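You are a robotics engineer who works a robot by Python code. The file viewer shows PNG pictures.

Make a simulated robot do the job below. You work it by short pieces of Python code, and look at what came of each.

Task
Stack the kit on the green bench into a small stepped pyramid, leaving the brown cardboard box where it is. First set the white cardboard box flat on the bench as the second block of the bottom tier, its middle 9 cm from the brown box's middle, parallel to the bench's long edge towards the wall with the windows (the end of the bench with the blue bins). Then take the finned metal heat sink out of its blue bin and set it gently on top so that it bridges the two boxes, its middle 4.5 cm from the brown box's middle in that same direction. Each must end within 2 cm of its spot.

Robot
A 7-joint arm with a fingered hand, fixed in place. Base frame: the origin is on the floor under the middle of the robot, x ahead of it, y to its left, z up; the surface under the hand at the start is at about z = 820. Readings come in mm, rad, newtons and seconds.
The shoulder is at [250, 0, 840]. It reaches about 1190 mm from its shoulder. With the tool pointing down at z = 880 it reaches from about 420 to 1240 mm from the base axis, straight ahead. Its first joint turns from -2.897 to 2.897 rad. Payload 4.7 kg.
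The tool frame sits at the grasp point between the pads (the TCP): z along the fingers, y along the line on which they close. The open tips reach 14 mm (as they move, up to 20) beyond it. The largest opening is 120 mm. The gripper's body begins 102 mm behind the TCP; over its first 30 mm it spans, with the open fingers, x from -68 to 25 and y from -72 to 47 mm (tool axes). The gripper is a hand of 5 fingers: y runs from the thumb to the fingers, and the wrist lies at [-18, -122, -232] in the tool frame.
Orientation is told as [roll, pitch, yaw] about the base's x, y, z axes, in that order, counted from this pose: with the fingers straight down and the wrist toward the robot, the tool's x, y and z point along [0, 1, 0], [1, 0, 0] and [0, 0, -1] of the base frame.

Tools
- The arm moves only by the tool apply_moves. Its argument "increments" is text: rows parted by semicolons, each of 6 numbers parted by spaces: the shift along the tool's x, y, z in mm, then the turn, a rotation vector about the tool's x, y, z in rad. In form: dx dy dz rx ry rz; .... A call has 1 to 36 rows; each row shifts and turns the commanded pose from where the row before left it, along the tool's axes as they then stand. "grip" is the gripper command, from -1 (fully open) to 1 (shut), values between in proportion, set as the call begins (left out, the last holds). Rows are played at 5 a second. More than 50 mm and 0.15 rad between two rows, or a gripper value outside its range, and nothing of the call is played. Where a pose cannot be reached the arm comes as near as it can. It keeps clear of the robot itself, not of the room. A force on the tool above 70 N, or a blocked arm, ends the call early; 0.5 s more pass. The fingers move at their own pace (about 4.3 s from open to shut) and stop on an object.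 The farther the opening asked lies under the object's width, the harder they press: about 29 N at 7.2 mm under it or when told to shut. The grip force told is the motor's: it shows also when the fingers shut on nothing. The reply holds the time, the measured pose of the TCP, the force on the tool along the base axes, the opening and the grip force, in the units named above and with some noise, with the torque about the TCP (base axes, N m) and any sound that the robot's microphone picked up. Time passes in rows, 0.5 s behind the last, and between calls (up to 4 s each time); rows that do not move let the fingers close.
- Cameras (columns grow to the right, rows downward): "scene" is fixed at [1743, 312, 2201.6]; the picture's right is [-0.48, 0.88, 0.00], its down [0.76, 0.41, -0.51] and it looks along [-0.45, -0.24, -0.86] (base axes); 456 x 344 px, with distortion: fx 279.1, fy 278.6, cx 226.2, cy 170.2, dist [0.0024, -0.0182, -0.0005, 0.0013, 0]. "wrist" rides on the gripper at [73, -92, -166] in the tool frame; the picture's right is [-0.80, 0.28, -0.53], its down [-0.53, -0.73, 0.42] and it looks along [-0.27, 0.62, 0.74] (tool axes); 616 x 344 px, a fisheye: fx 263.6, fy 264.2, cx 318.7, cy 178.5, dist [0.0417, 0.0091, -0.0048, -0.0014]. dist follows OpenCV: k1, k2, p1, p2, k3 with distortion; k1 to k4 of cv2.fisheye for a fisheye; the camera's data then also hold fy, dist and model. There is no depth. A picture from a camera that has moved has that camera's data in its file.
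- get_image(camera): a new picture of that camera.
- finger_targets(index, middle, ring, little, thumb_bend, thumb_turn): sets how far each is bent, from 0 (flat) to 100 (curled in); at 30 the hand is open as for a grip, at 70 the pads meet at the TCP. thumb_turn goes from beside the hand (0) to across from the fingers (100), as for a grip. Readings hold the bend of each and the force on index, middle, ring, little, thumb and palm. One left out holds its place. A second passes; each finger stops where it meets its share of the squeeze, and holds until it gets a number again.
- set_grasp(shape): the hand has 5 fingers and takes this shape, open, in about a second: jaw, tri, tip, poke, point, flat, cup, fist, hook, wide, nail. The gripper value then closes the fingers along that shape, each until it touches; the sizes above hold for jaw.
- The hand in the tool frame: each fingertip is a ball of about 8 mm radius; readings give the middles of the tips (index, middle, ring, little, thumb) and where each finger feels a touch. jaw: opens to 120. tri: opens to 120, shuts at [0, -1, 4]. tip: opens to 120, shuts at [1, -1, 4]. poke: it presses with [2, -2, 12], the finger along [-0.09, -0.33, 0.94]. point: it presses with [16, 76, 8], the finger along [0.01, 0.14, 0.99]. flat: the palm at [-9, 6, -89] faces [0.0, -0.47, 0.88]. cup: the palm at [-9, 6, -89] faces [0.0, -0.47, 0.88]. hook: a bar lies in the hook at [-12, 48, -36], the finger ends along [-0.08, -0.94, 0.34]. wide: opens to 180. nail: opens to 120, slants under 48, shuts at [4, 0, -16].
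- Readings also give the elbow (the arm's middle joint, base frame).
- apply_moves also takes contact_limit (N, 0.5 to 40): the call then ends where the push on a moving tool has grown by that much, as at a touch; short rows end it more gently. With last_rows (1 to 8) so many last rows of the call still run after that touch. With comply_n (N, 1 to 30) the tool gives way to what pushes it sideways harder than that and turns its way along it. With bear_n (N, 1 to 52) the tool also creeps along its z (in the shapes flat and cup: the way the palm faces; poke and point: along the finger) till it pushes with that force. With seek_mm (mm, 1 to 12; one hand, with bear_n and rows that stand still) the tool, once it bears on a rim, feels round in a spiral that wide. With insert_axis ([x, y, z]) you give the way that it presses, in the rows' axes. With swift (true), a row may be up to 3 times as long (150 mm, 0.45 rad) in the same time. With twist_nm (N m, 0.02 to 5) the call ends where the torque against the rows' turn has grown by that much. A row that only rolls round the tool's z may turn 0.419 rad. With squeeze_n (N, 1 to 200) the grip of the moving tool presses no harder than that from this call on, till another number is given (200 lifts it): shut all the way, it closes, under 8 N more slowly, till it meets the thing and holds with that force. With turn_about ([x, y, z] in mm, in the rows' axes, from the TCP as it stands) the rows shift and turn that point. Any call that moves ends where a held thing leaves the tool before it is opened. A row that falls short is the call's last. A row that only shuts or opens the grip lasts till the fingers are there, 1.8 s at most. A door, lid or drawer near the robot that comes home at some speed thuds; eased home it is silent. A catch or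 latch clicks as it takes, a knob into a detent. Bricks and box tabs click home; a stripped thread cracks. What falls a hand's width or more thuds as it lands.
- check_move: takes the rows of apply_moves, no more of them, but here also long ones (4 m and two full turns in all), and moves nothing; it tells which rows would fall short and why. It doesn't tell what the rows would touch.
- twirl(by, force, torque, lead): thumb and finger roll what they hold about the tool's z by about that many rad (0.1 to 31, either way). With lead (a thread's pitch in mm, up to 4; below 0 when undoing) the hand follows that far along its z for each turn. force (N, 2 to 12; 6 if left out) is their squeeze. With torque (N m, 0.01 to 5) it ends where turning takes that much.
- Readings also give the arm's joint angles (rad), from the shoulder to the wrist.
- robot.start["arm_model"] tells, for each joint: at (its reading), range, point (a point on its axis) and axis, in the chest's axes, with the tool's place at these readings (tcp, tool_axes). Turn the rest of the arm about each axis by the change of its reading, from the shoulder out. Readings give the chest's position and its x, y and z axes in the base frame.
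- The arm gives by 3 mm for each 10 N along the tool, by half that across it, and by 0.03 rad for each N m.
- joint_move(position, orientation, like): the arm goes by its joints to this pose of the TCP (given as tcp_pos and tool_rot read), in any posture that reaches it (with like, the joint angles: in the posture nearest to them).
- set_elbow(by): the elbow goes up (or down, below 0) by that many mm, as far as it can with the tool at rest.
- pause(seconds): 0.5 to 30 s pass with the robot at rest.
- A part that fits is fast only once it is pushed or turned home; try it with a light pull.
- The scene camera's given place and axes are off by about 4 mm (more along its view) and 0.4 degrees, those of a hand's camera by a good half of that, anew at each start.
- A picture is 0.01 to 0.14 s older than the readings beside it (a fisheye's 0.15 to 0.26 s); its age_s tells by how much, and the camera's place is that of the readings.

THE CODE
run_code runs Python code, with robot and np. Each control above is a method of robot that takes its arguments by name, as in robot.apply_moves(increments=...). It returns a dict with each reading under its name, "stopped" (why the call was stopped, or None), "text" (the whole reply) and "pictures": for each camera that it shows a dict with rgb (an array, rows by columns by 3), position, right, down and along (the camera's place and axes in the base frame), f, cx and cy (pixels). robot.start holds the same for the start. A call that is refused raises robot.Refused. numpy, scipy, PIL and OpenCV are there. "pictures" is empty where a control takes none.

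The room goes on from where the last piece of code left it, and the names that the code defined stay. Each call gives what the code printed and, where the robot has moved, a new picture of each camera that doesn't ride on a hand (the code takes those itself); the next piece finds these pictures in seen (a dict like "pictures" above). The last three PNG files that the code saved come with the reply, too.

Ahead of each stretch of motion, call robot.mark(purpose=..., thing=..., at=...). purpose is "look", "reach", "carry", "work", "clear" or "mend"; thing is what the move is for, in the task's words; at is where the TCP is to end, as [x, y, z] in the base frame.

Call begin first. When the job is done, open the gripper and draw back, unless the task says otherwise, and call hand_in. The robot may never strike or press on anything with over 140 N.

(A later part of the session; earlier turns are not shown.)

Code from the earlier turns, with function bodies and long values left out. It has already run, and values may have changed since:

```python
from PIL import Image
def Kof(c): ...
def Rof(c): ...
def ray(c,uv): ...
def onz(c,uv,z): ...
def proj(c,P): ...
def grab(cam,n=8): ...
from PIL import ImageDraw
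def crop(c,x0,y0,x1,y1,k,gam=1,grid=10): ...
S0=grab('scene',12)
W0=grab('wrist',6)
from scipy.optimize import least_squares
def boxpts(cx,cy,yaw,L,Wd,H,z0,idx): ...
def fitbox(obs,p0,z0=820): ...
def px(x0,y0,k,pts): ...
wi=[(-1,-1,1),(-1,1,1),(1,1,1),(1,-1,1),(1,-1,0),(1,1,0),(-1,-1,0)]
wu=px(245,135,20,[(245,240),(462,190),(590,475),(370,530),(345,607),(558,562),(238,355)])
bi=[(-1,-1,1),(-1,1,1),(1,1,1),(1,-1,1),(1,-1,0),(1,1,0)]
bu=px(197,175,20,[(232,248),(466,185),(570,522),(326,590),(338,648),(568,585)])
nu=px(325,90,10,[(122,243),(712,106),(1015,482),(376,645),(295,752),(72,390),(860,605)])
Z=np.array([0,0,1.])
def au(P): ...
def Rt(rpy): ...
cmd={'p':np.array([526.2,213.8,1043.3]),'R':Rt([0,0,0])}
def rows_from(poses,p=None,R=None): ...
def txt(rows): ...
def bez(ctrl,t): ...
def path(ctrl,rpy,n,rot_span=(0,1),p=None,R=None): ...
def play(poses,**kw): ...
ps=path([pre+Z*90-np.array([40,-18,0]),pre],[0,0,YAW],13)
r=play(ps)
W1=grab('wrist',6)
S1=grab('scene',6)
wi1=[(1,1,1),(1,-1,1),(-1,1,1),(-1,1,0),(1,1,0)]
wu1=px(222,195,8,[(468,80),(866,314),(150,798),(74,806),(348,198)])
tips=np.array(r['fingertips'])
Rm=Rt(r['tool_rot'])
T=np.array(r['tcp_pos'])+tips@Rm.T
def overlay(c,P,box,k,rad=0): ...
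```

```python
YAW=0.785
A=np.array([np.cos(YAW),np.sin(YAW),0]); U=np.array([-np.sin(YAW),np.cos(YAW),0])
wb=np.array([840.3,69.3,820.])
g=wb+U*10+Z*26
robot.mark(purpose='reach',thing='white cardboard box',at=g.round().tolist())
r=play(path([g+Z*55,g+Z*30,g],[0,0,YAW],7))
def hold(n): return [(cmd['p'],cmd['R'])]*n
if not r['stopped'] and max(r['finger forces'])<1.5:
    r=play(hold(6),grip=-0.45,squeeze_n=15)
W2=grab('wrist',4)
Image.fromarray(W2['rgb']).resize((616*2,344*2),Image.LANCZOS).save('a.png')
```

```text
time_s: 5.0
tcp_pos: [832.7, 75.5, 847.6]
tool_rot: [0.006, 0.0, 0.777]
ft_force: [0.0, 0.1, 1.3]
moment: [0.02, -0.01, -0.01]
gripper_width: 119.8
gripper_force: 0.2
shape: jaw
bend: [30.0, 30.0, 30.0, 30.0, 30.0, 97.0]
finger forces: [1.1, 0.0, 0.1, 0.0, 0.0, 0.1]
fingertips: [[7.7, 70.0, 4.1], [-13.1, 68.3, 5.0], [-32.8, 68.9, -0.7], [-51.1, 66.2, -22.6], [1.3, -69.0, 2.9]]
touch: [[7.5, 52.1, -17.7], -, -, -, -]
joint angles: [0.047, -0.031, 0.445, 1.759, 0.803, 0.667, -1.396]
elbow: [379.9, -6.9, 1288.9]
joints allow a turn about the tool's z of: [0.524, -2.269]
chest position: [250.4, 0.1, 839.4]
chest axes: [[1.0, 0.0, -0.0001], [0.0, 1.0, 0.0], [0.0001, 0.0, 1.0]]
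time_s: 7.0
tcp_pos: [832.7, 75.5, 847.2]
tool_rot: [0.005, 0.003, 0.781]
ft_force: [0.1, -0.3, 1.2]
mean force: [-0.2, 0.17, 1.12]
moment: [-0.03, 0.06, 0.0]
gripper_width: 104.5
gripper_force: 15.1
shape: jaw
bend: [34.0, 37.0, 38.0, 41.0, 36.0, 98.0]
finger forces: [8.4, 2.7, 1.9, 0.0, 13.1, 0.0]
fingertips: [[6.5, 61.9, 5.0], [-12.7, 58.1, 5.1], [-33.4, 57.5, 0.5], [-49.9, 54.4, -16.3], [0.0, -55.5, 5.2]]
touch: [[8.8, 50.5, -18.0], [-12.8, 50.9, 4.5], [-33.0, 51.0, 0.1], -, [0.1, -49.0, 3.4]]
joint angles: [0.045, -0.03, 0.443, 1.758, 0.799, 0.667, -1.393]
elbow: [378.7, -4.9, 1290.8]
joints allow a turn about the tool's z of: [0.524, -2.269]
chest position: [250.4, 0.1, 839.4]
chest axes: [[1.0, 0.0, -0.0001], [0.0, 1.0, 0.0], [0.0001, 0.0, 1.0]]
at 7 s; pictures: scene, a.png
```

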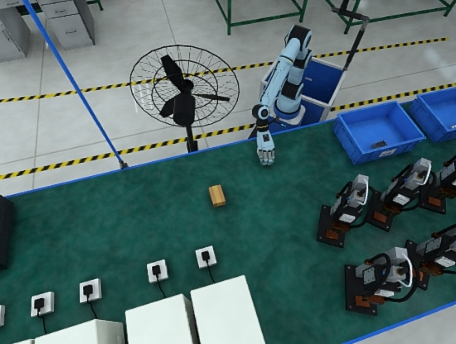

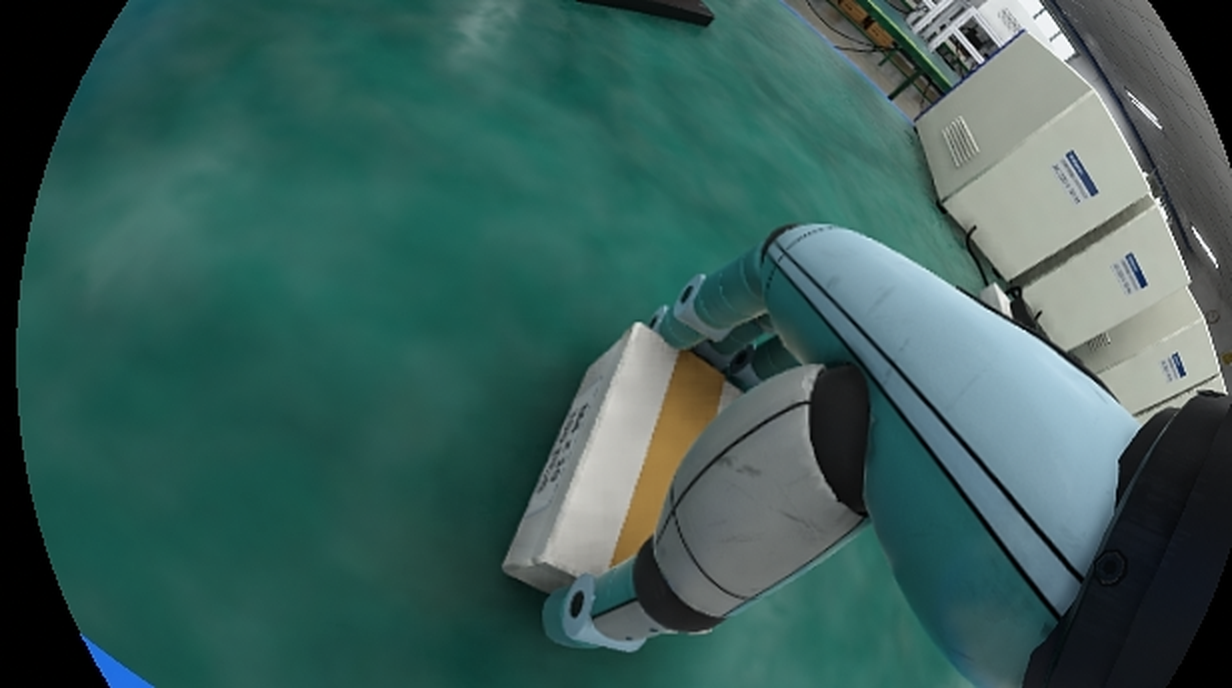

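```python
def fitpose(obs,p0,dims=(100,65,45),z0=820):
    def f(p): return np.concatenate([(proj(c,boxpts(*p,*dims,z0,idx))-np.array(uv)).ravel() for c,idx,uv in obs])
    r=least_squares(f,p0); return r.x,r.fun
ws=fitpose([(S0,wi,wu)],[839,75,.78]); bs=fitpose([(S0,bi,bu)],[1199,-44,.78])
print(ws,bs)
bi0=[(1,1,1),(1,-1,1),(1,1,0)]; bu0=px(370,80,14,[(385,172),(538,200),(262,300)])
print(fitpose([(W0,bi0,bu0)],[1199,-44,.78]))
def tri(obs):
    M=np.zeros((3,3)); b=np.zeros(3)
    for c,uv in obs:
        d=ray(c,[uv])[0]; Pm=np.eye(3)-np.outer(d,d); M+=Pm; b+=Pm@c['position']
    X=np.linalg.solve(M,b); return X,[proj(c,X)[0]-uv for c,uv in obs]
print(tri([(S0,bu[2]),(W0,bu0[0])]),tri([(S0,bu[5]),(W0,bu0[2])]))
crop(W2,240,150,380,310,6).save('a.png')
```

```text
(array([836.876,  74.6  ,   0.784]), array([ 0.27 ,  0.557, -0.139,  0.517, -0.354, -0.068, -0.083, -0.121,  0.29 ,  0.186,  0.118, -0.22 , -0.096, -0.836])) (array([1200.78 ,  -42.786,    0.783]), array([ 0.04 ,  0.208, -0.005,  0.368, -0.072, -0.242,  0.113, -0.449, -0.14 ,  0.069,  0.062,  0.088]))
(array([1206.289,  -46.773,    0.793]), array([ 0.382,  0.428, -0.449,  0.274, -0.021, -0.656]))
(array([1214.698,   15.876,  866.58 ]), [array([-0.139, -0.125]), array([-0.271, -0.151])]) (array([1212.776,   13.442,  820.536]), [array([-0.228, -0.204]), array([-0.433, -0.25 ])])
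at 7 s; pictures: a.png
```

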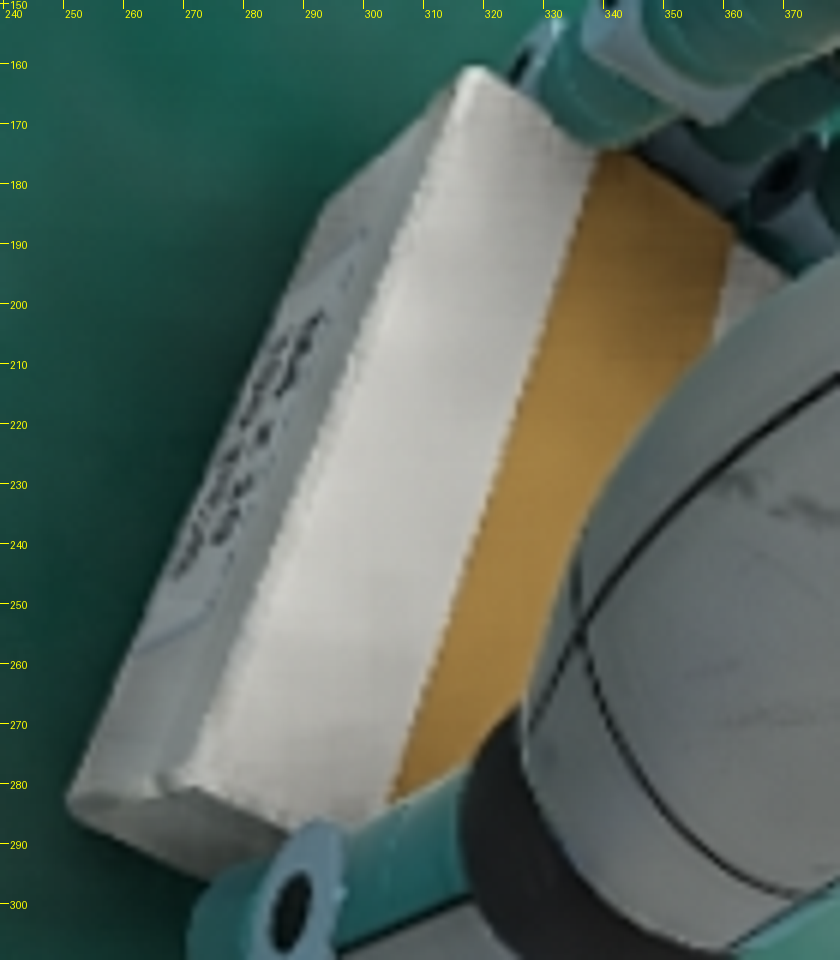

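```python
wi2=[(1,1,1),(-1,1,1),(-1,1,0),(1,1,0)]
print(fitpose([(W2,wi2,px(240,150,6,[(470,58),(172,782),(58,812),(325,203)]))],[839,70,.78]))
bb=np.array([1204.5,-47.8,820.]); wt=bb+U*90
t=wt+U*10+Z*26
robot.mark(purpose='carry',thing='white cardboard box',at=t.round().tolist())
ps=path([cmd['p']+Z*70,cmd['p']+Z*75,t+Z*75,t+Z*70,t+Z*10],[0,0,YAW],16)
r=play(ps)
W3=grab('wrist',4); S3=grab('scene',6)
Image.fromarray(W3['rgb']).resize((616*2,344*2),Image.LANCZOS).save('a.png')
allc=[(i,j,k) for i in(-1,1) for j in (-1,1) for k in (0,1)]
bias=np.array([3.5,-5.2,0])
overlay(S3,np.r_[boxpts(*(wt-bias)[:2],YAW,100,65,45,830,allc),boxpts(*(bb-bias)[:2],YAW,100,65,45,820,allc)],(197,160,257,220),14).save('b.png')
```

```text
(array([836.748,  67.825,   0.778]), array([ 0.113,  1.058,  1.676, -0.951, -1.553,  0.151, -1.085,  0.224]))
time_s: 8.9
tcp_pos: [946.7, 57.3, 913.2]
tool_rot: [0.005, 0.003, 0.779]
ft_force: [-1.9, 0.3, -0.6]
moment: [-0.03, 0.01, 0.0]
gripper_width: 88.9
gripper_force: 8.5
shape: jaw
bend: [38.0, 41.0, 41.0, 41.0, 42.0, 99.0]
finger forces: [0.1, 0.1, 0.1, 0.0, 0.1, 0.0]
fingertips: [[6.9, 56.0, 4.4], [-13.2, 52.1, 5.3], [-32.6, 51.9, -0.1], [-51.1, 54.3, -15.7], [0.4, -51.8, 4.0]]
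joint angles: [0.07, 0.208, 0.309, 1.44, 0.651, 0.843, -1.204]
elbow: [459.3, -11.5, 1270.3]
joints allow a turn about the tool's z of: [3.316, -1.745]
chest position: [250.4, 0.1, 839.4]
chest axes: [[1.0, 0.0, -0.0001], [0.0, 1.0, 0.0], [0.0001, 0.0, 1.0]]
stopped in row 7: the held thing left the tool; the commanded pose is now the measured one
at 9 s; pictures: scene, a.png, b.png
```

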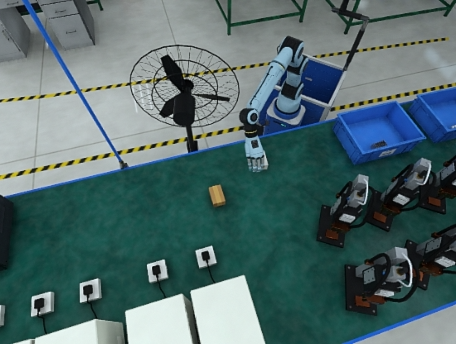

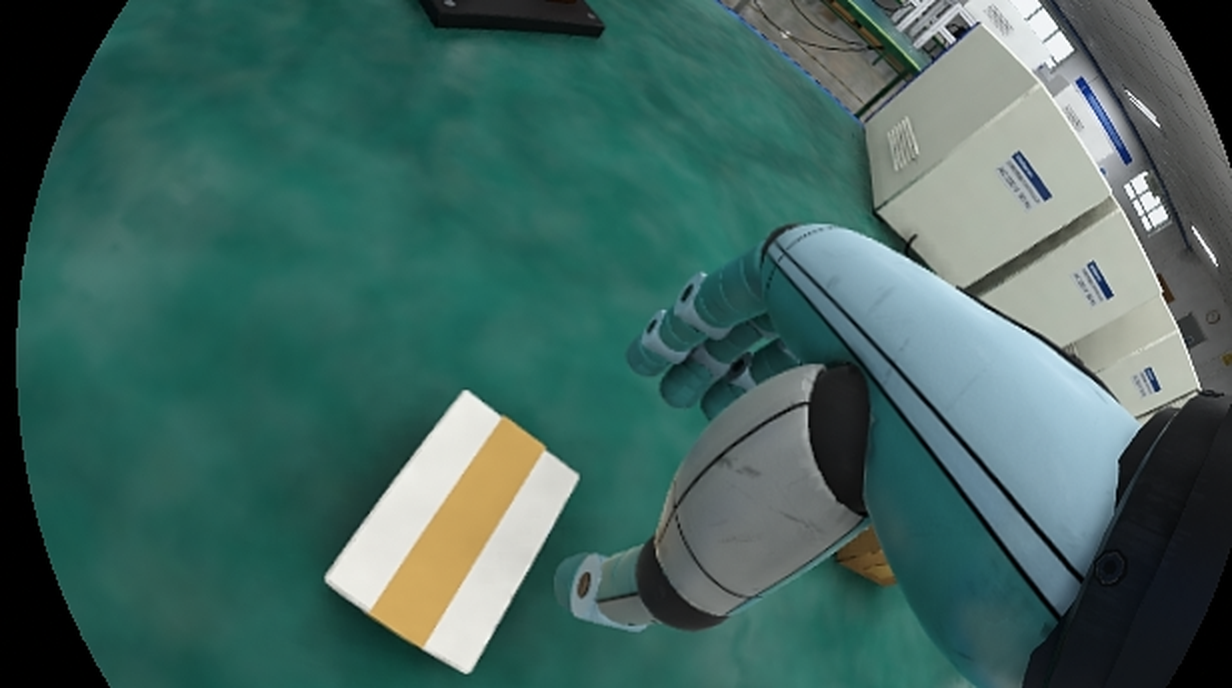

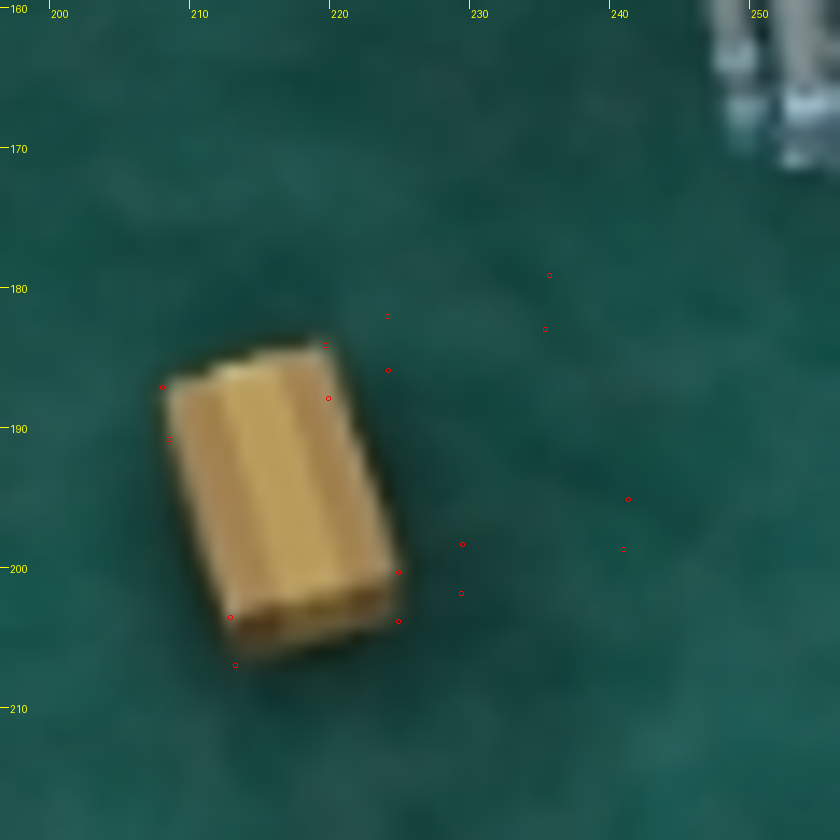

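```python
crop(W3,152,185,302,344,6).save('a.png')
crop(W2,255,190,305,260,14,gam=.7).rotate(115,expand=True,resample=Image.BICUBIC).save('b.png')
crop(W3,405,250,465,305,14,gam=.7).save('c.png')
wi3=[(1,1,1),(1,-1,1),(-1,-1,1),(-1,1,1)]
print(fitpose([(W3,wi3,px(0,0,2,[(465,388),(581,476),(470,675),(323,580)]))],[880,70,.78]))
```

```text
(array([892.611,  57.063,   0.66 ]), array([ 0.04 ,  1.356, -0.983, -0.071, -0.445, -0.728,  0.93 , -0.195]))
at 9 s; pictures: a.png, b.png, c.png
```

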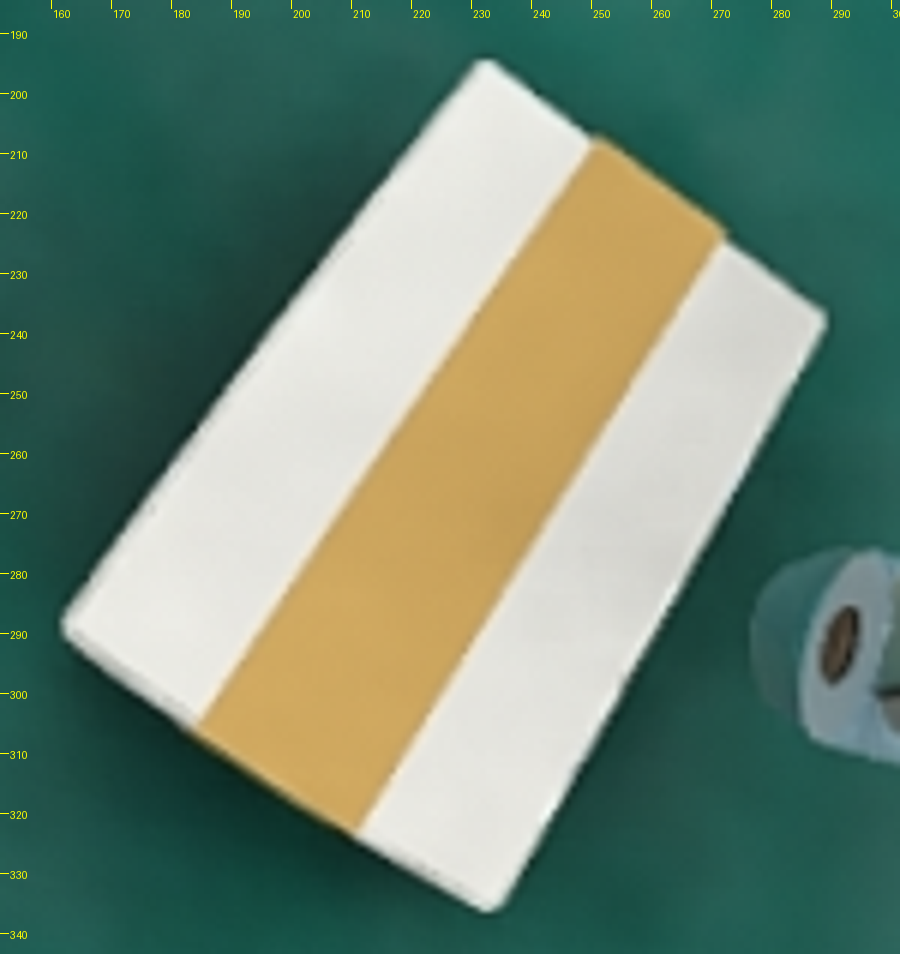

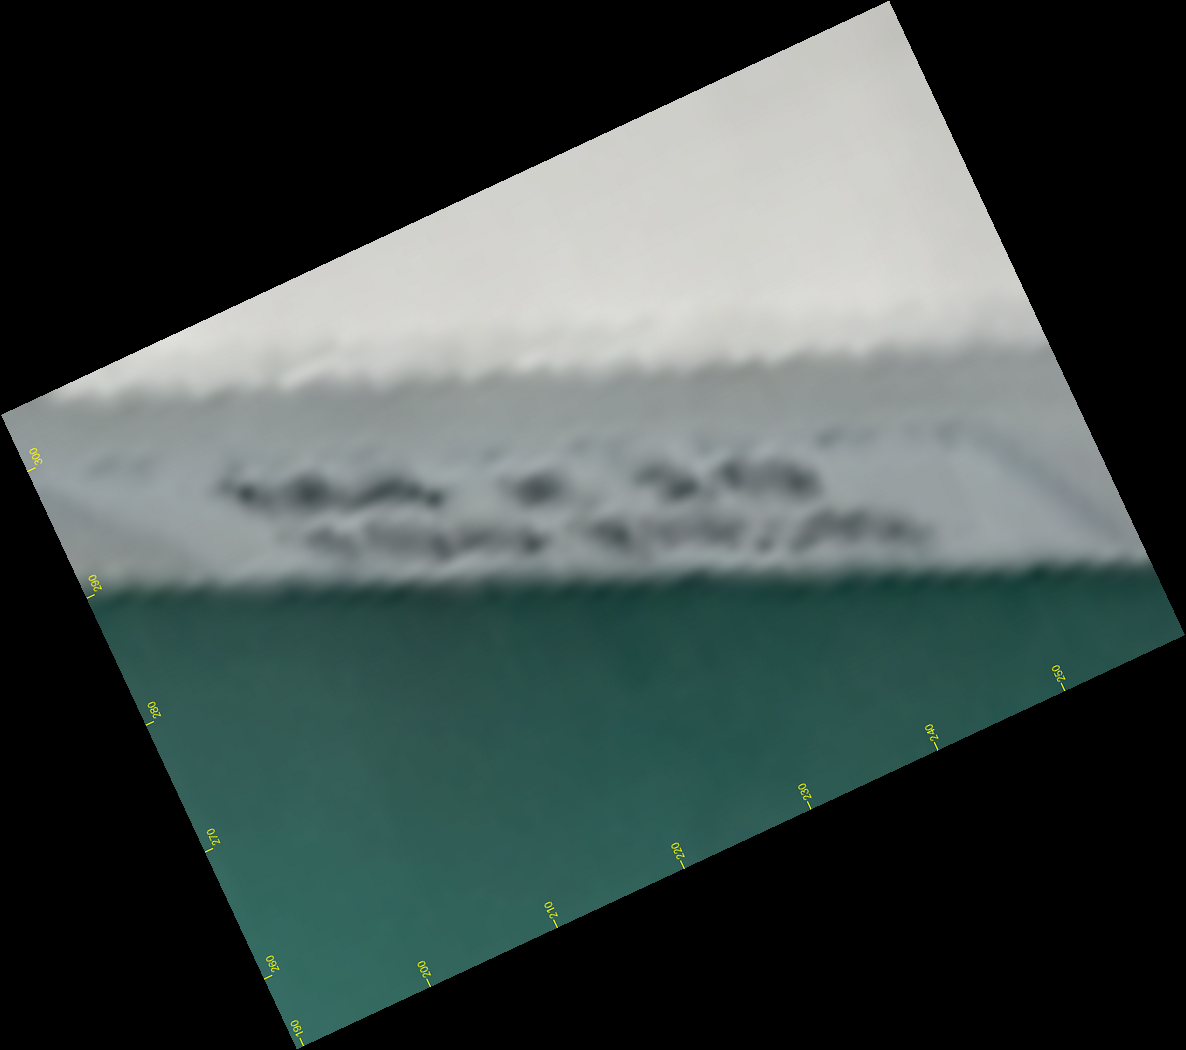

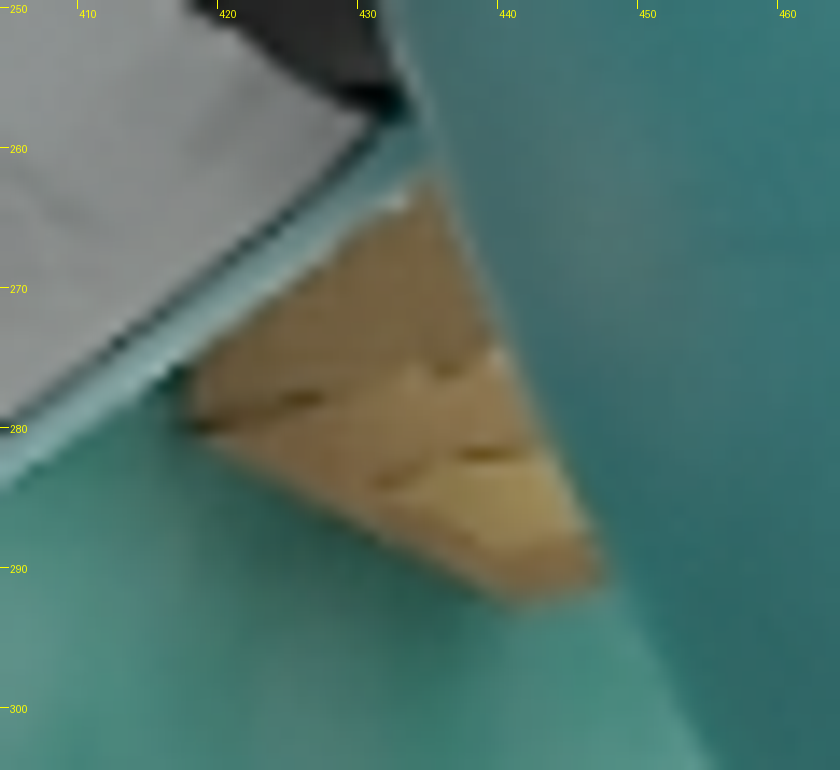

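```python
f3=fitpose([(W3,wi3,px(152,185,6,[(483,52),(832,316),(494,918),(55,628)]))],[880,70,.78]); print(f3)
yw=f3[0][2]; a1=np.array([np.cos(yw),np.sin(yw),0]); u1=np.array([-np.sin(yw),np.cos(yw),0])
wb=np.r_[f3[0][:2],820]+A*2.4
g=wb+a1*6.5+u1*8+Z*26
print(g)
robot.mark(purpose='mend',thing='white cardboard box',at=g.round().tolist())
ps=path([g+Z*72,g+Z*62,g+Z*40,g],[0,0,yw],11,rot_span=(0,.6))
print(np.array([p for p,_ in ps])-g)
r=play(ps,grip=-1)
if not r['stopped'] and max(r['finger forces'])<0.6:
    r=play(hold(7),grip=-0.3,squeeze_n=26)
W4=grab('wrist',4)
Image.fromarray(W4['rgb']).resize((616*2,344*2),Image.LANCZOS).save('a.png')
```

```text
(array([892.442,  57.195,   0.657]), array([ 0.005,  1.614, -1.274,  0.344, -0.249, -1.288,  0.911, -0.185]))
[894.401  69.196 846.   ]
[[ 49.305 -11.215  67.462]
 [ 42.024  -9.559  67.972]
 [ 30.438  -6.923  68.228]
 [ 17.65   -4.015  66.866]
 [  6.449  -1.467  60.797]
 [  1.469  -0.334  48.799]
 [  0.274  -0.062  35.659]
 [  0.031  -0.007  22.454]
 [  0.001  -0.     10.566]
 [  0.     -0.      3.082]
 [  0.      0.      0.   ]]
time_s: 11.7
tcp_pos: [893.9, 67.3, 848.4]
tool_rot: [0.004, 0.005, 0.659]
ft_force: [-1.1, -0.3, 5.1]
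moment: [-0.18, 0.18, -0.02]
gripper_width: 115.6
gripper_force: 0.1
shape: jaw
bend: [30.0, 30.0, 30.0, 30.0, 33.0, 97.0]
finger forces: [0.0, 0.0, 0.0, 0.1, 4.6, 0.0]
fingertips: [[7.3, 67.8, 3.9], [-12.5, 69.0, 4.7], [-33.2, 68.4, 1.2], [-51.4, 66.5, -22.2], [-0.1, -70.6, 2.1]]
touch: [-, -, -, -, [2.0, -58.0, -17.1]]
joint angles: [0.038, 0.073, 0.426, 1.637, 0.731, 0.618, -1.222]
elbow: [420.9, -4.8, 1279.2]
joints allow a turn about the tool's z of: [0.349, -2.443]
chest position: [250.2, 0.1, 839.4]
chest axes: [[1.0, 0.0, 0.0001], [0.0, 1.0, 0.0], [-0.0001, 0.0, 1.0]]
at 12 s; pictures: scene, a.png
```

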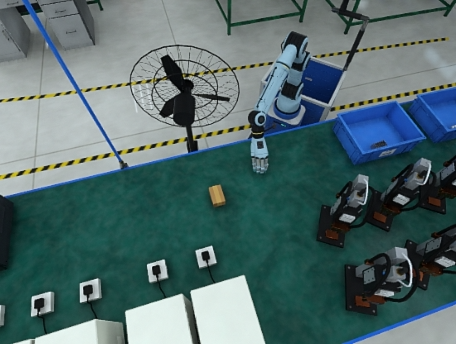

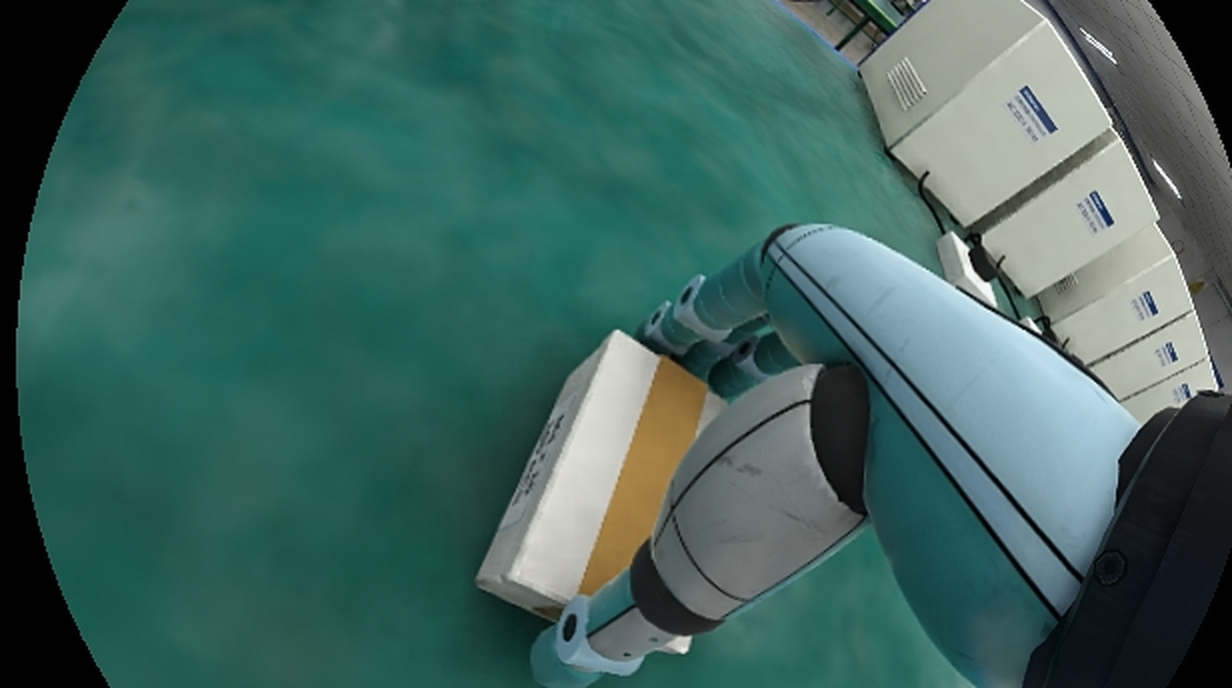

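```python
g=cmd['p']-a1*6+Z*8
robot.mark(purpose='mend',thing='white cardboard box',at=g.round().tolist())
ps=path([g],[0,0,yw],2)
r=play(ps+[ps[-1]]*7,grip=-0.3,squeeze_n=26)
W4=grab('wrist',4)
Image.fromarray(W4['rgb']).resize((616*2,344*2),Image.LANCZOS).save('a.png')
```

```text
time_s: 14.4
tcp_pos: [888.4, 65.6, 853.6]
tool_rot: [0.005, -0.003, 0.659]
ft_force: [-0.1, 0.5, 0.3]
mean force: [0.49, 0.2, -0.2]
moment: [0.03, -0.04, 0.0]
gripper_width: 99.3
gripper_force: 25.9
shape: jaw
bend: [40.0, 40.0, 40.0, 43.0, 35.0, 98.0]
finger forces: [13.5, 5.6, 5.8, 0.0, 24.8, 0.0]
fingertips: [[7.3, 53.1, 4.4], [-12.7, 54.2, 5.8], [-32.4, 54.1, 0.1], [-50.1, 51.2, -14.4], [0.2, -58.2, 4.3]]
touch: [[6.6, 47.7, 4.7], [-12.8, 48.2, 5.2], [-32.9, 48.5, -0.1], -, [0.4, -51.7, -6.8]]
joint angles: [0.047, 0.056, 0.428, 1.648, 0.74, 0.625, -1.232]
elbow: [412.9, -5.2, 1281.1]
joints allow a turn about the tool's z of: [0.349, -2.443]
chest position: [250.4, 0.1, 839.4]
chest axes: [[1.0, 0.0, -0.0002], [0.0, 1.0, 0.0], [0.0002, 0.0, 1.0]]
at 14 s; pictures: scene, a.png
```

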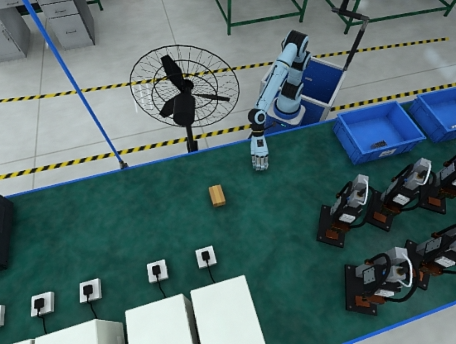

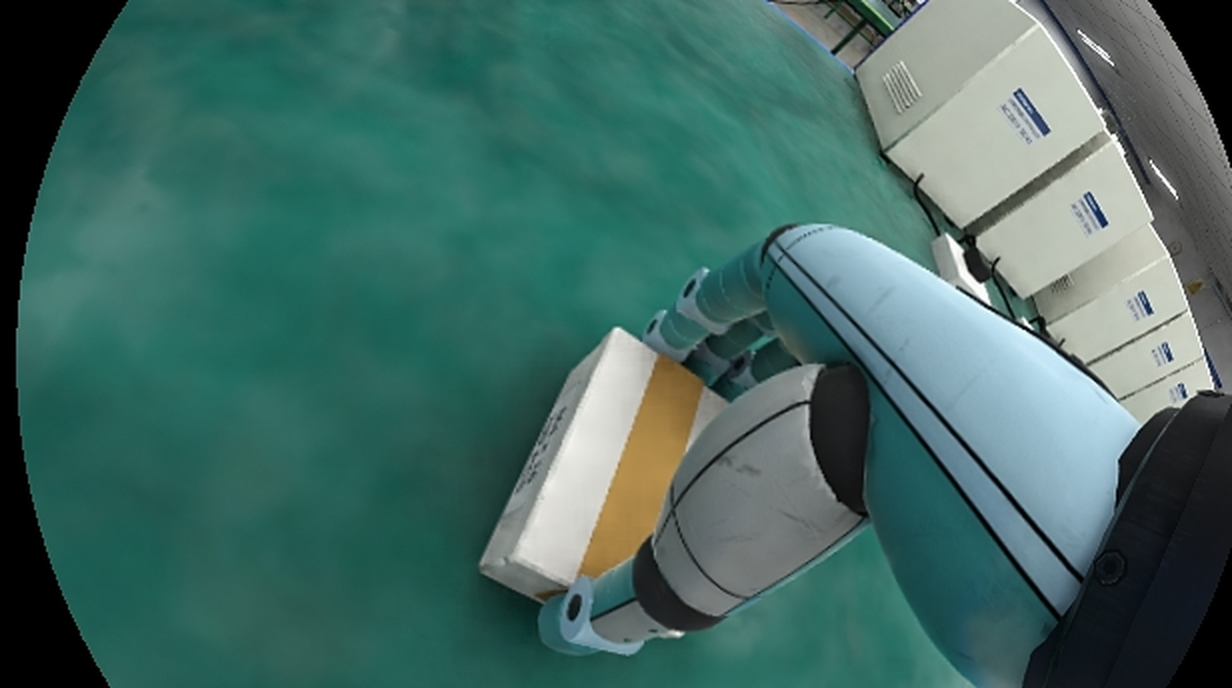

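```python
t=wt+U*8+A*2+Z*34
robot.mark(purpose='carry',thing='white cardboard box',at=t.round().tolist())
r=play(path([cmd['p']+Z*20],[0,0,yw],4))
W5=grab('wrist',4)
im=Image.new('RGB',(1400,850)); im.paste(crop(W4,230,150,370,320,5),(0,0)); im.paste(crop(W5,230,150,370,320,5),(700,0)); im.save('a.png')
```

```text
time_s: 15.6
tcp_pos: [888.8, 65.7, 875.8]
tool_rot: [0.003, -0.001, 0.66]
ft_force: [0.3, 1.1, -3.0]
moment: [0.0, -0.02, -0.02]
gripper_width: 99.3
gripper_force: 26.0
shape: jaw
bend: [40.0, 40.0, 40.0, 43.0, 35.0, 99.0]
finger forces: [13.4, 5.5, 5.7, 0.0, 24.7, 0.0]
fingertips: [[7.3, 53.1, 4.4], [-12.7, 54.2, 5.8], [-32.4, 54.1, 0.1], [-50.1, 51.2, -14.4], [0.2, -58.2, 4.3]]
touch: [[6.5, 47.4, 4.5], [-13.0, 48.2, 4.6], [-32.9, 48.3, 0.1], -, [0.2, -51.9, -5.8]]
joint angles: [0.045, 0.051, 0.401, 1.637, 0.7, 0.658, -1.183]
elbow: [407.3, -4.9, 1282.0]
joints allow a turn about the tool's z of: [0.349, -2.443]
chest position: [250.5, 0.1, 839.4]
chest axes: [[1.0, 0.0, -0.0002], [0.0, 1.0, 0.0], [0.0002, 0.0, 1.0]]
at 16 s; pictures: scene, a.png
```

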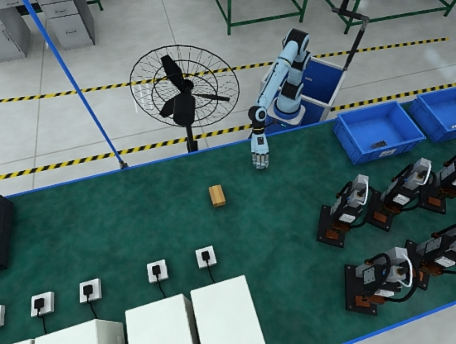

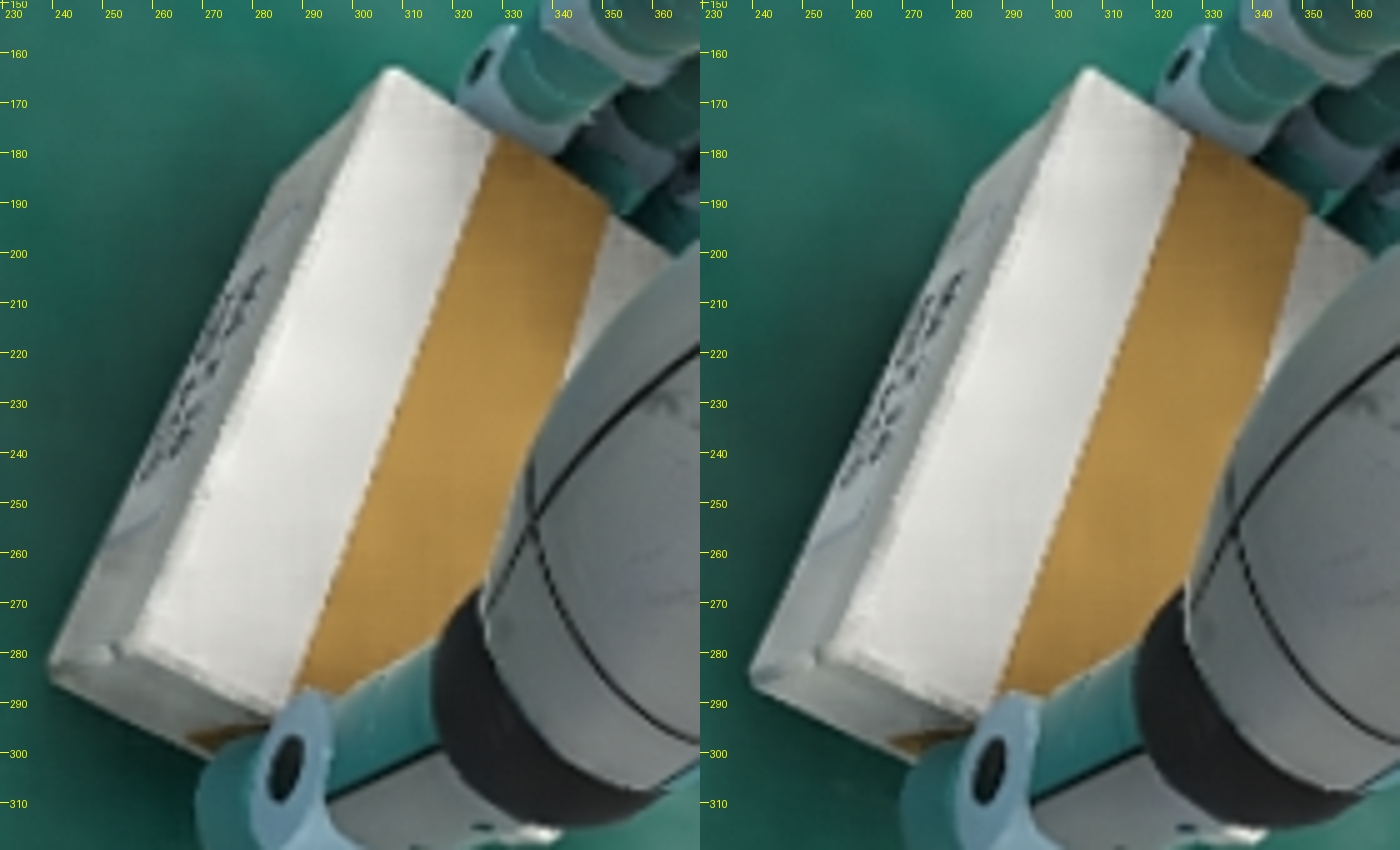

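```python
f4=fitpose([(W4,wi2+[(-1,-1,1)],px(230,150,5,[(390,60),(122,648),(42,672),(275,185),(560,848)]))],[890,60,.66]); print(f4)
d=np.r_[f4[0][:2],0]-np.array([888.5,65.6,0]); print(d@u1,d@a1)
print('brown',fitpose([(W3,[(-1,1,0),(-1,-1,0)],px(405,250,14,[(172,425),(510,614)])),(W0,bi0,bu0)],[1199,-44,.78]))
ox=float(np.clip(-(d@u1),4,10))
t=wt+U*ox+A*2+Z*34+np.array([.7,.5,0])
ps=path([cmd['p']+Z*14+(t-cmd['p'])*np.array([.1,.1,0]),t+Z*40-(t-cmd['p'])*np.array([.1,.1,0]),t+Z*30,t+Z*7],[0,0,YAW],14)
r=play(ps)
W6=grab('wrist',4); S6=grab('scene',6)
Image.fromarray(W6['rgb']).resize((616*2,344*2),Image.LANCZOS).save('a.png')
overlay(S6,np.r_[boxpts(*(wt-bias)[:2],YAW,100,65,45,827,allc),boxpts(*(bb-bias)[:2],YAW,100,65,45,820,allc)],(197,160,257,220),14,1.5).save('b.png')
```

```text
(array([887.115,  58.251,   0.644]), array([ 0.245,  1.588,  1.915, -0.383, -1.138,  1.044, -0.403, -0.485, -1.68 , -1.269]))
-4.973170112178869 -5.584910018823831
brown (array([1209.837,  -48.86 ,    0.792]), array([-0.2  ,  0.433, -0.355, -0.718,  0.896,  0.298,  0.007,  0.163,  0.517, -0.817]))
time_s: 18.9
tcp_pos: [1138.6, 19.4, 863.0]
tool_rot: [-0.004, 0.004, 0.784]
ft_force: [-0.3, 1.0, -4.1]
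moment: [0.0, -0.01, 0.01]
gripper_width: 98.9
gripper_force: 25.9
shape: jaw
bend: [40.0, 40.0, 40.0, 43.0, 35.0, 99.0]
finger forces: [12.4, 5.4, 4.9, 0.1, 22.8, 0.0]
fingertips: [[7.3, 53.1, 4.4], [-12.7, 54.2, 5.8], [-33.0, 53.1, -0.4], [-50.1, 51.2, -14.4], [0.2, -58.2, 4.3]]
touch: [[7.5, 47.2, 5.3], [-12.3, 46.5, 4.5], [-33.2, 46.6, -0.8], -, [0.4, -51.5, -4.9]]
joint angles: [0.096, 0.754, 0.154, 0.848, 0.572, 1.019, -1.094]
elbow: [633.4, -37.4, 1133.3]
joints allow a turn about the tool's z of: [2.269, -0.524]
chest position: [250.5, 0.1, 839.4]
chest axes: [[1.0, 0.0, -0.0003], [0.0, 1.0, 0.0], [0.0003, 0.0, 1.0]]
at 19 s; pictures: scene, a.png, b.png
```

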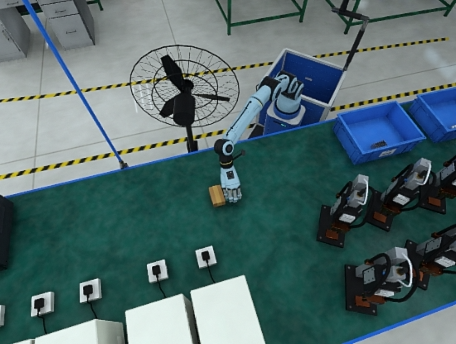

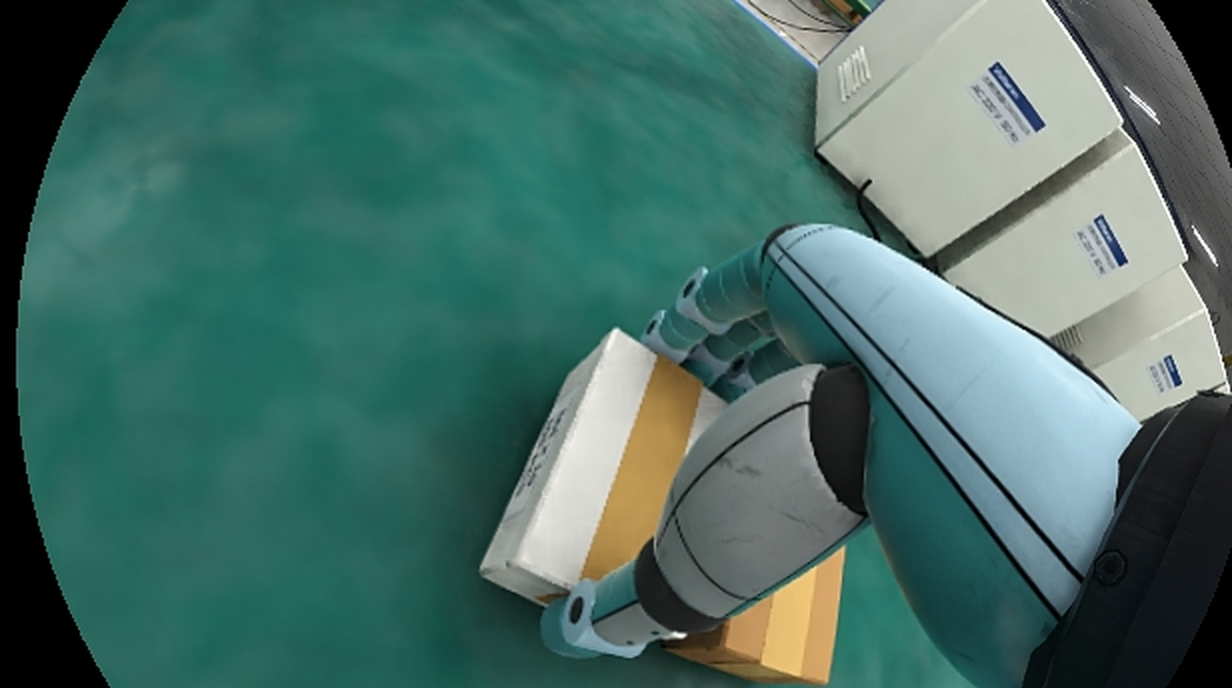

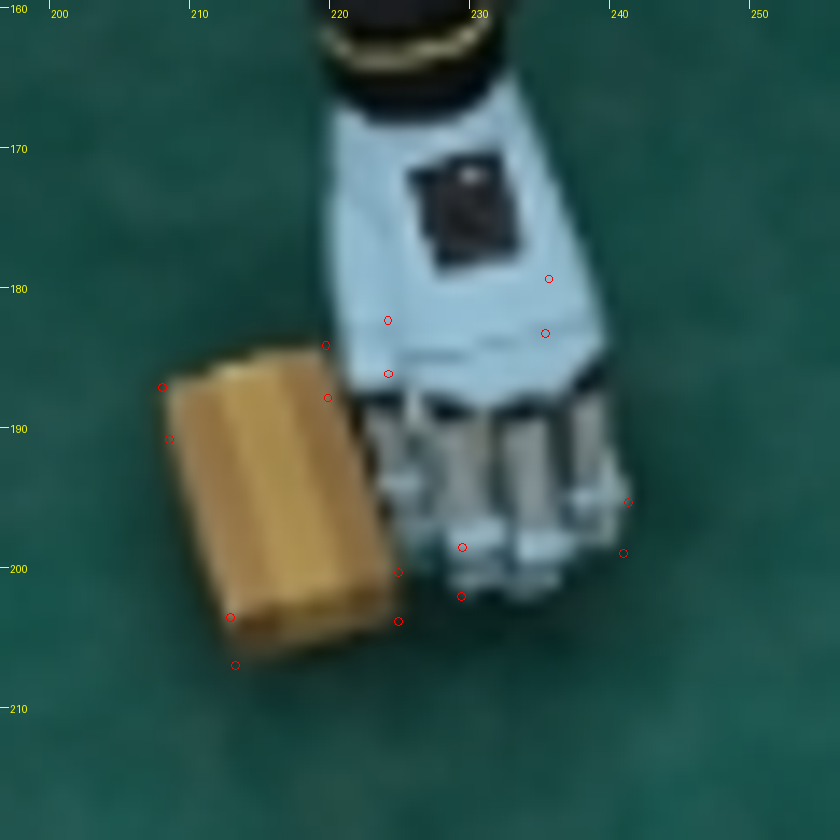

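```python
overlay(W6,boxpts(*bb[:2],YAW,100,65,45,820,allc),(315,260,440,344),9,.5).save('a.png')
fw=fitpose([(W6,wi2+[(-1,-1,1)],px(230,150,5,[(388,62),(122,650),(42,674),(273,187),(560,850)]))],[1140,16,.78],z0=828.5); print(fw)
fb=fitpose([(W6,[(-1,1,0),(-1,1,1),(-1,-1,1)],px(0,0,2,[(663,648),(724,648),(828,686)]))],[1204,-48,.78]); print(fb)
d=np.r_[fw[0][:2]-fb[0][:2],0]; print(d@A,d@U)
```

```text
(array([1135.242,   14.547,    0.774]), array([ 0.549,  1.358,  1.974,  0.238, -1.196,  0.92 , -0.243, -1.1  , -1.992, -1.288]))
(array([1203.471,  -48.584,    0.769]), array([-1.458, -0.17 ,  0.747, -0.042,  0.9  ,  0.153]))
-3.6417174514702424 92.88465140845908
at 19 s; pictures: a.png
```

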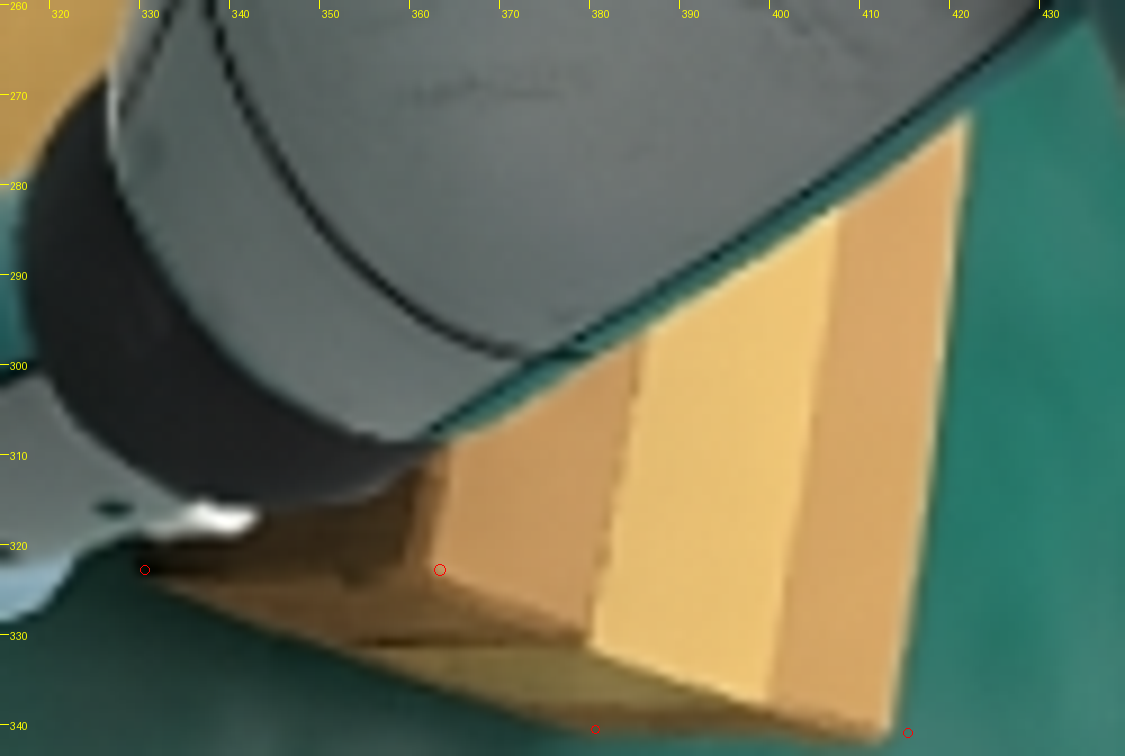

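```python
p=cmd['p']+A*3.5-U*1.5; Q=Rt([0,0,YAW+0.005]); z=p[2]
robot.mark(purpose='carry',thing='white cardboard box',at=[round(p[0]),round(p[1]),854])
ps=[(p-Z*dz,Q) for dz in (3,6,8.5,10.5,10.5,10.5)]
r=play(ps,contact_limit=6)
```

```text
time_s: 20.3
tcp_pos: [1143.2, 20.8, 853.7]
tool_rot: [-0.004, -0.003, 0.792]
ft_force: [-0.5, 0.0, 1.3]
mean force: [-1.07, -0.14, 0.78]
moment: [0.11, -0.17, 0.02]
gripper_width: 98.0
gripper_force: 25.9
shape: jaw
bend: [40.0, 40.0, 41.0, 43.0, 35.0, 99.0]
finger forces: [12.0, 5.1, 4.9, 0.0, 22.4, 0.1]
fingertips: [[6.6, 51.9, 5.3], [-12.6, 52.4, 4.9], [-33.0, 53.1, -0.4], [-50.1, 51.2, -14.4], [-0.2, -59.3, 3.9]]
touch: [[7.4, 46.8, 4.7], [-12.6, 47.4, 5.8], [-32.9, 47.4, -0.4], -, [-0.3, -52.8, -5.0]]
joint angles: [0.096, 0.77, 0.155, 0.84, 0.583, 1.014, -1.112]
elbow: [635.6, -36.6, 1127.4]
joints allow a turn about the tool's z of: [2.269, -0.524]
chest position: [250.4, 0.1, 839.4]
chest axes: [[1.0, 0.0, -0.0001], [0.0, 1.0, 0.0], [0.0001, 0.0, 1.0]]
at 20 s; pictures: scene
```

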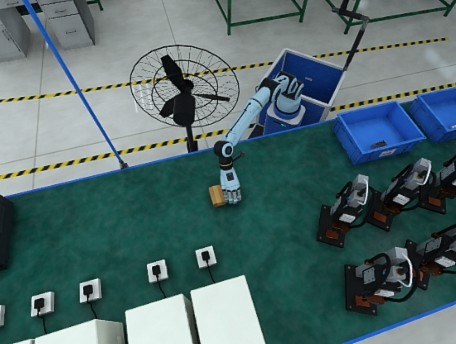

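```python
def P(a,u,z): return A*a+U*u+Z*z
print('press bases',au(onz(W0,px(0,0,2,[(207,78),(138,30),(333,10),(475,85),(385,45),(192,42),(452,55)]),825)))
print('bin corners',[ (au(tri([(S0,a_),(W0,b_)])[0]),tri([(S0,a_),(W0,b_)])[1]) for a_,b_ in ((nu[3],(106,39)),(nu[0],(115,277)))])
for yaw in (YAW-np.pi/2,YAW+np.pi/2):
    p0=cmd['p']
    ps=path([p0+Z*170,p0+Z*190,P(700,-500,1080),P(740,-50,1050),P(785,135,1010)],[0,0,yaw],28,rot_span=(.08,.92))
    ps2=path([P(792,135,852)],[0,0,yaw],6,p=ps[-1][0],R=ps[-1][1])
    print(yaw,robot.check_move(increments=txt(rows_from(ps+ps2)))['text'])
print(au([p for p,_ in ps]))
```

```text
press bases [[1011.767  -50.169  825.   ]
 [1106.16    41.433  825.   ]
 [1155.73  -190.895  825.   ]
 [1021.025 -357.763  825.   ]
 [1085.199 -252.462  825.   ]
 [1077.509  -26.2    825.   ]
 [1079.418 -338.884  825.   ]]
bin corners [(array([[851.179, -71.07 , 947.742]]), [array([-0.181,  0.041]), array([-0.544, -0.371])]), (array([[546.611, -64.333, 940.963]]), [array([-0.787, -0.102]), array([-4.455, -2.052])])]
-0.7857963267948965 every row is in reach
fingertips at the last pose, as now bent (base frame): [[506.0, 622.0, 849.0], [492.0, 608.0, 849.0], [478.0, 593.0, 854.0], [465.0, 583.0, 869.0], [421.0, 697.0, 850.0]]
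2.3557963267948967 every row is in reach
fingertips at the last pose, as now bent (base frame): [[423.0, 687.0, 849.0], [437.0, 702.0, 849.0], [451.0, 716.0, 854.0], [464.0, 726.0, 869.0], [507.0, 612.0, 850.0]]
[[ 824.609 -791.847  860.249]
 [ 824.523 -791.637  883.922]
 [ 823.595 -789.229  921.414]
 [ 819.724 -778.159  961.301]
 [ 811.788 -752.378  992.735]
 [ 802.325 -717.051 1012.679]
 [ 793.267 -678.315 1025.337]
 [ 785.057 -638.266 1033.896]
 [ 777.75  -597.58  1039.929]
 [ 771.323 -556.527 1044.245]
 [ 765.742 -515.237 1047.301]
 [ 760.978 -473.783 1049.374]
 [ 757.008 -432.213 1050.644]
 [ 753.814 -390.561 1051.228]
 [ 751.385 -348.853 1051.208]
 [ 749.715 -307.111 1050.639]
 [ 748.804 -265.356 1049.557]
 [ 748.657 -223.608 1047.983]
 [ 749.285 -181.884 1045.926]
 [ 750.707 -140.207 1043.385]
 [ 752.95   -98.6   1040.343]
 [ 756.056  -57.091 1036.77 ]
 [ 760.079  -15.714 1032.616]
 [ 765.101   25.48  1027.801]
 [ 771.252   66.419 1022.188]
 [ 777.926  102.942 1016.257]
 [ 782.806  125.703 1011.946]
 [ 785.     135.    1010.   ]]
at 20 s; pictures: scene
```

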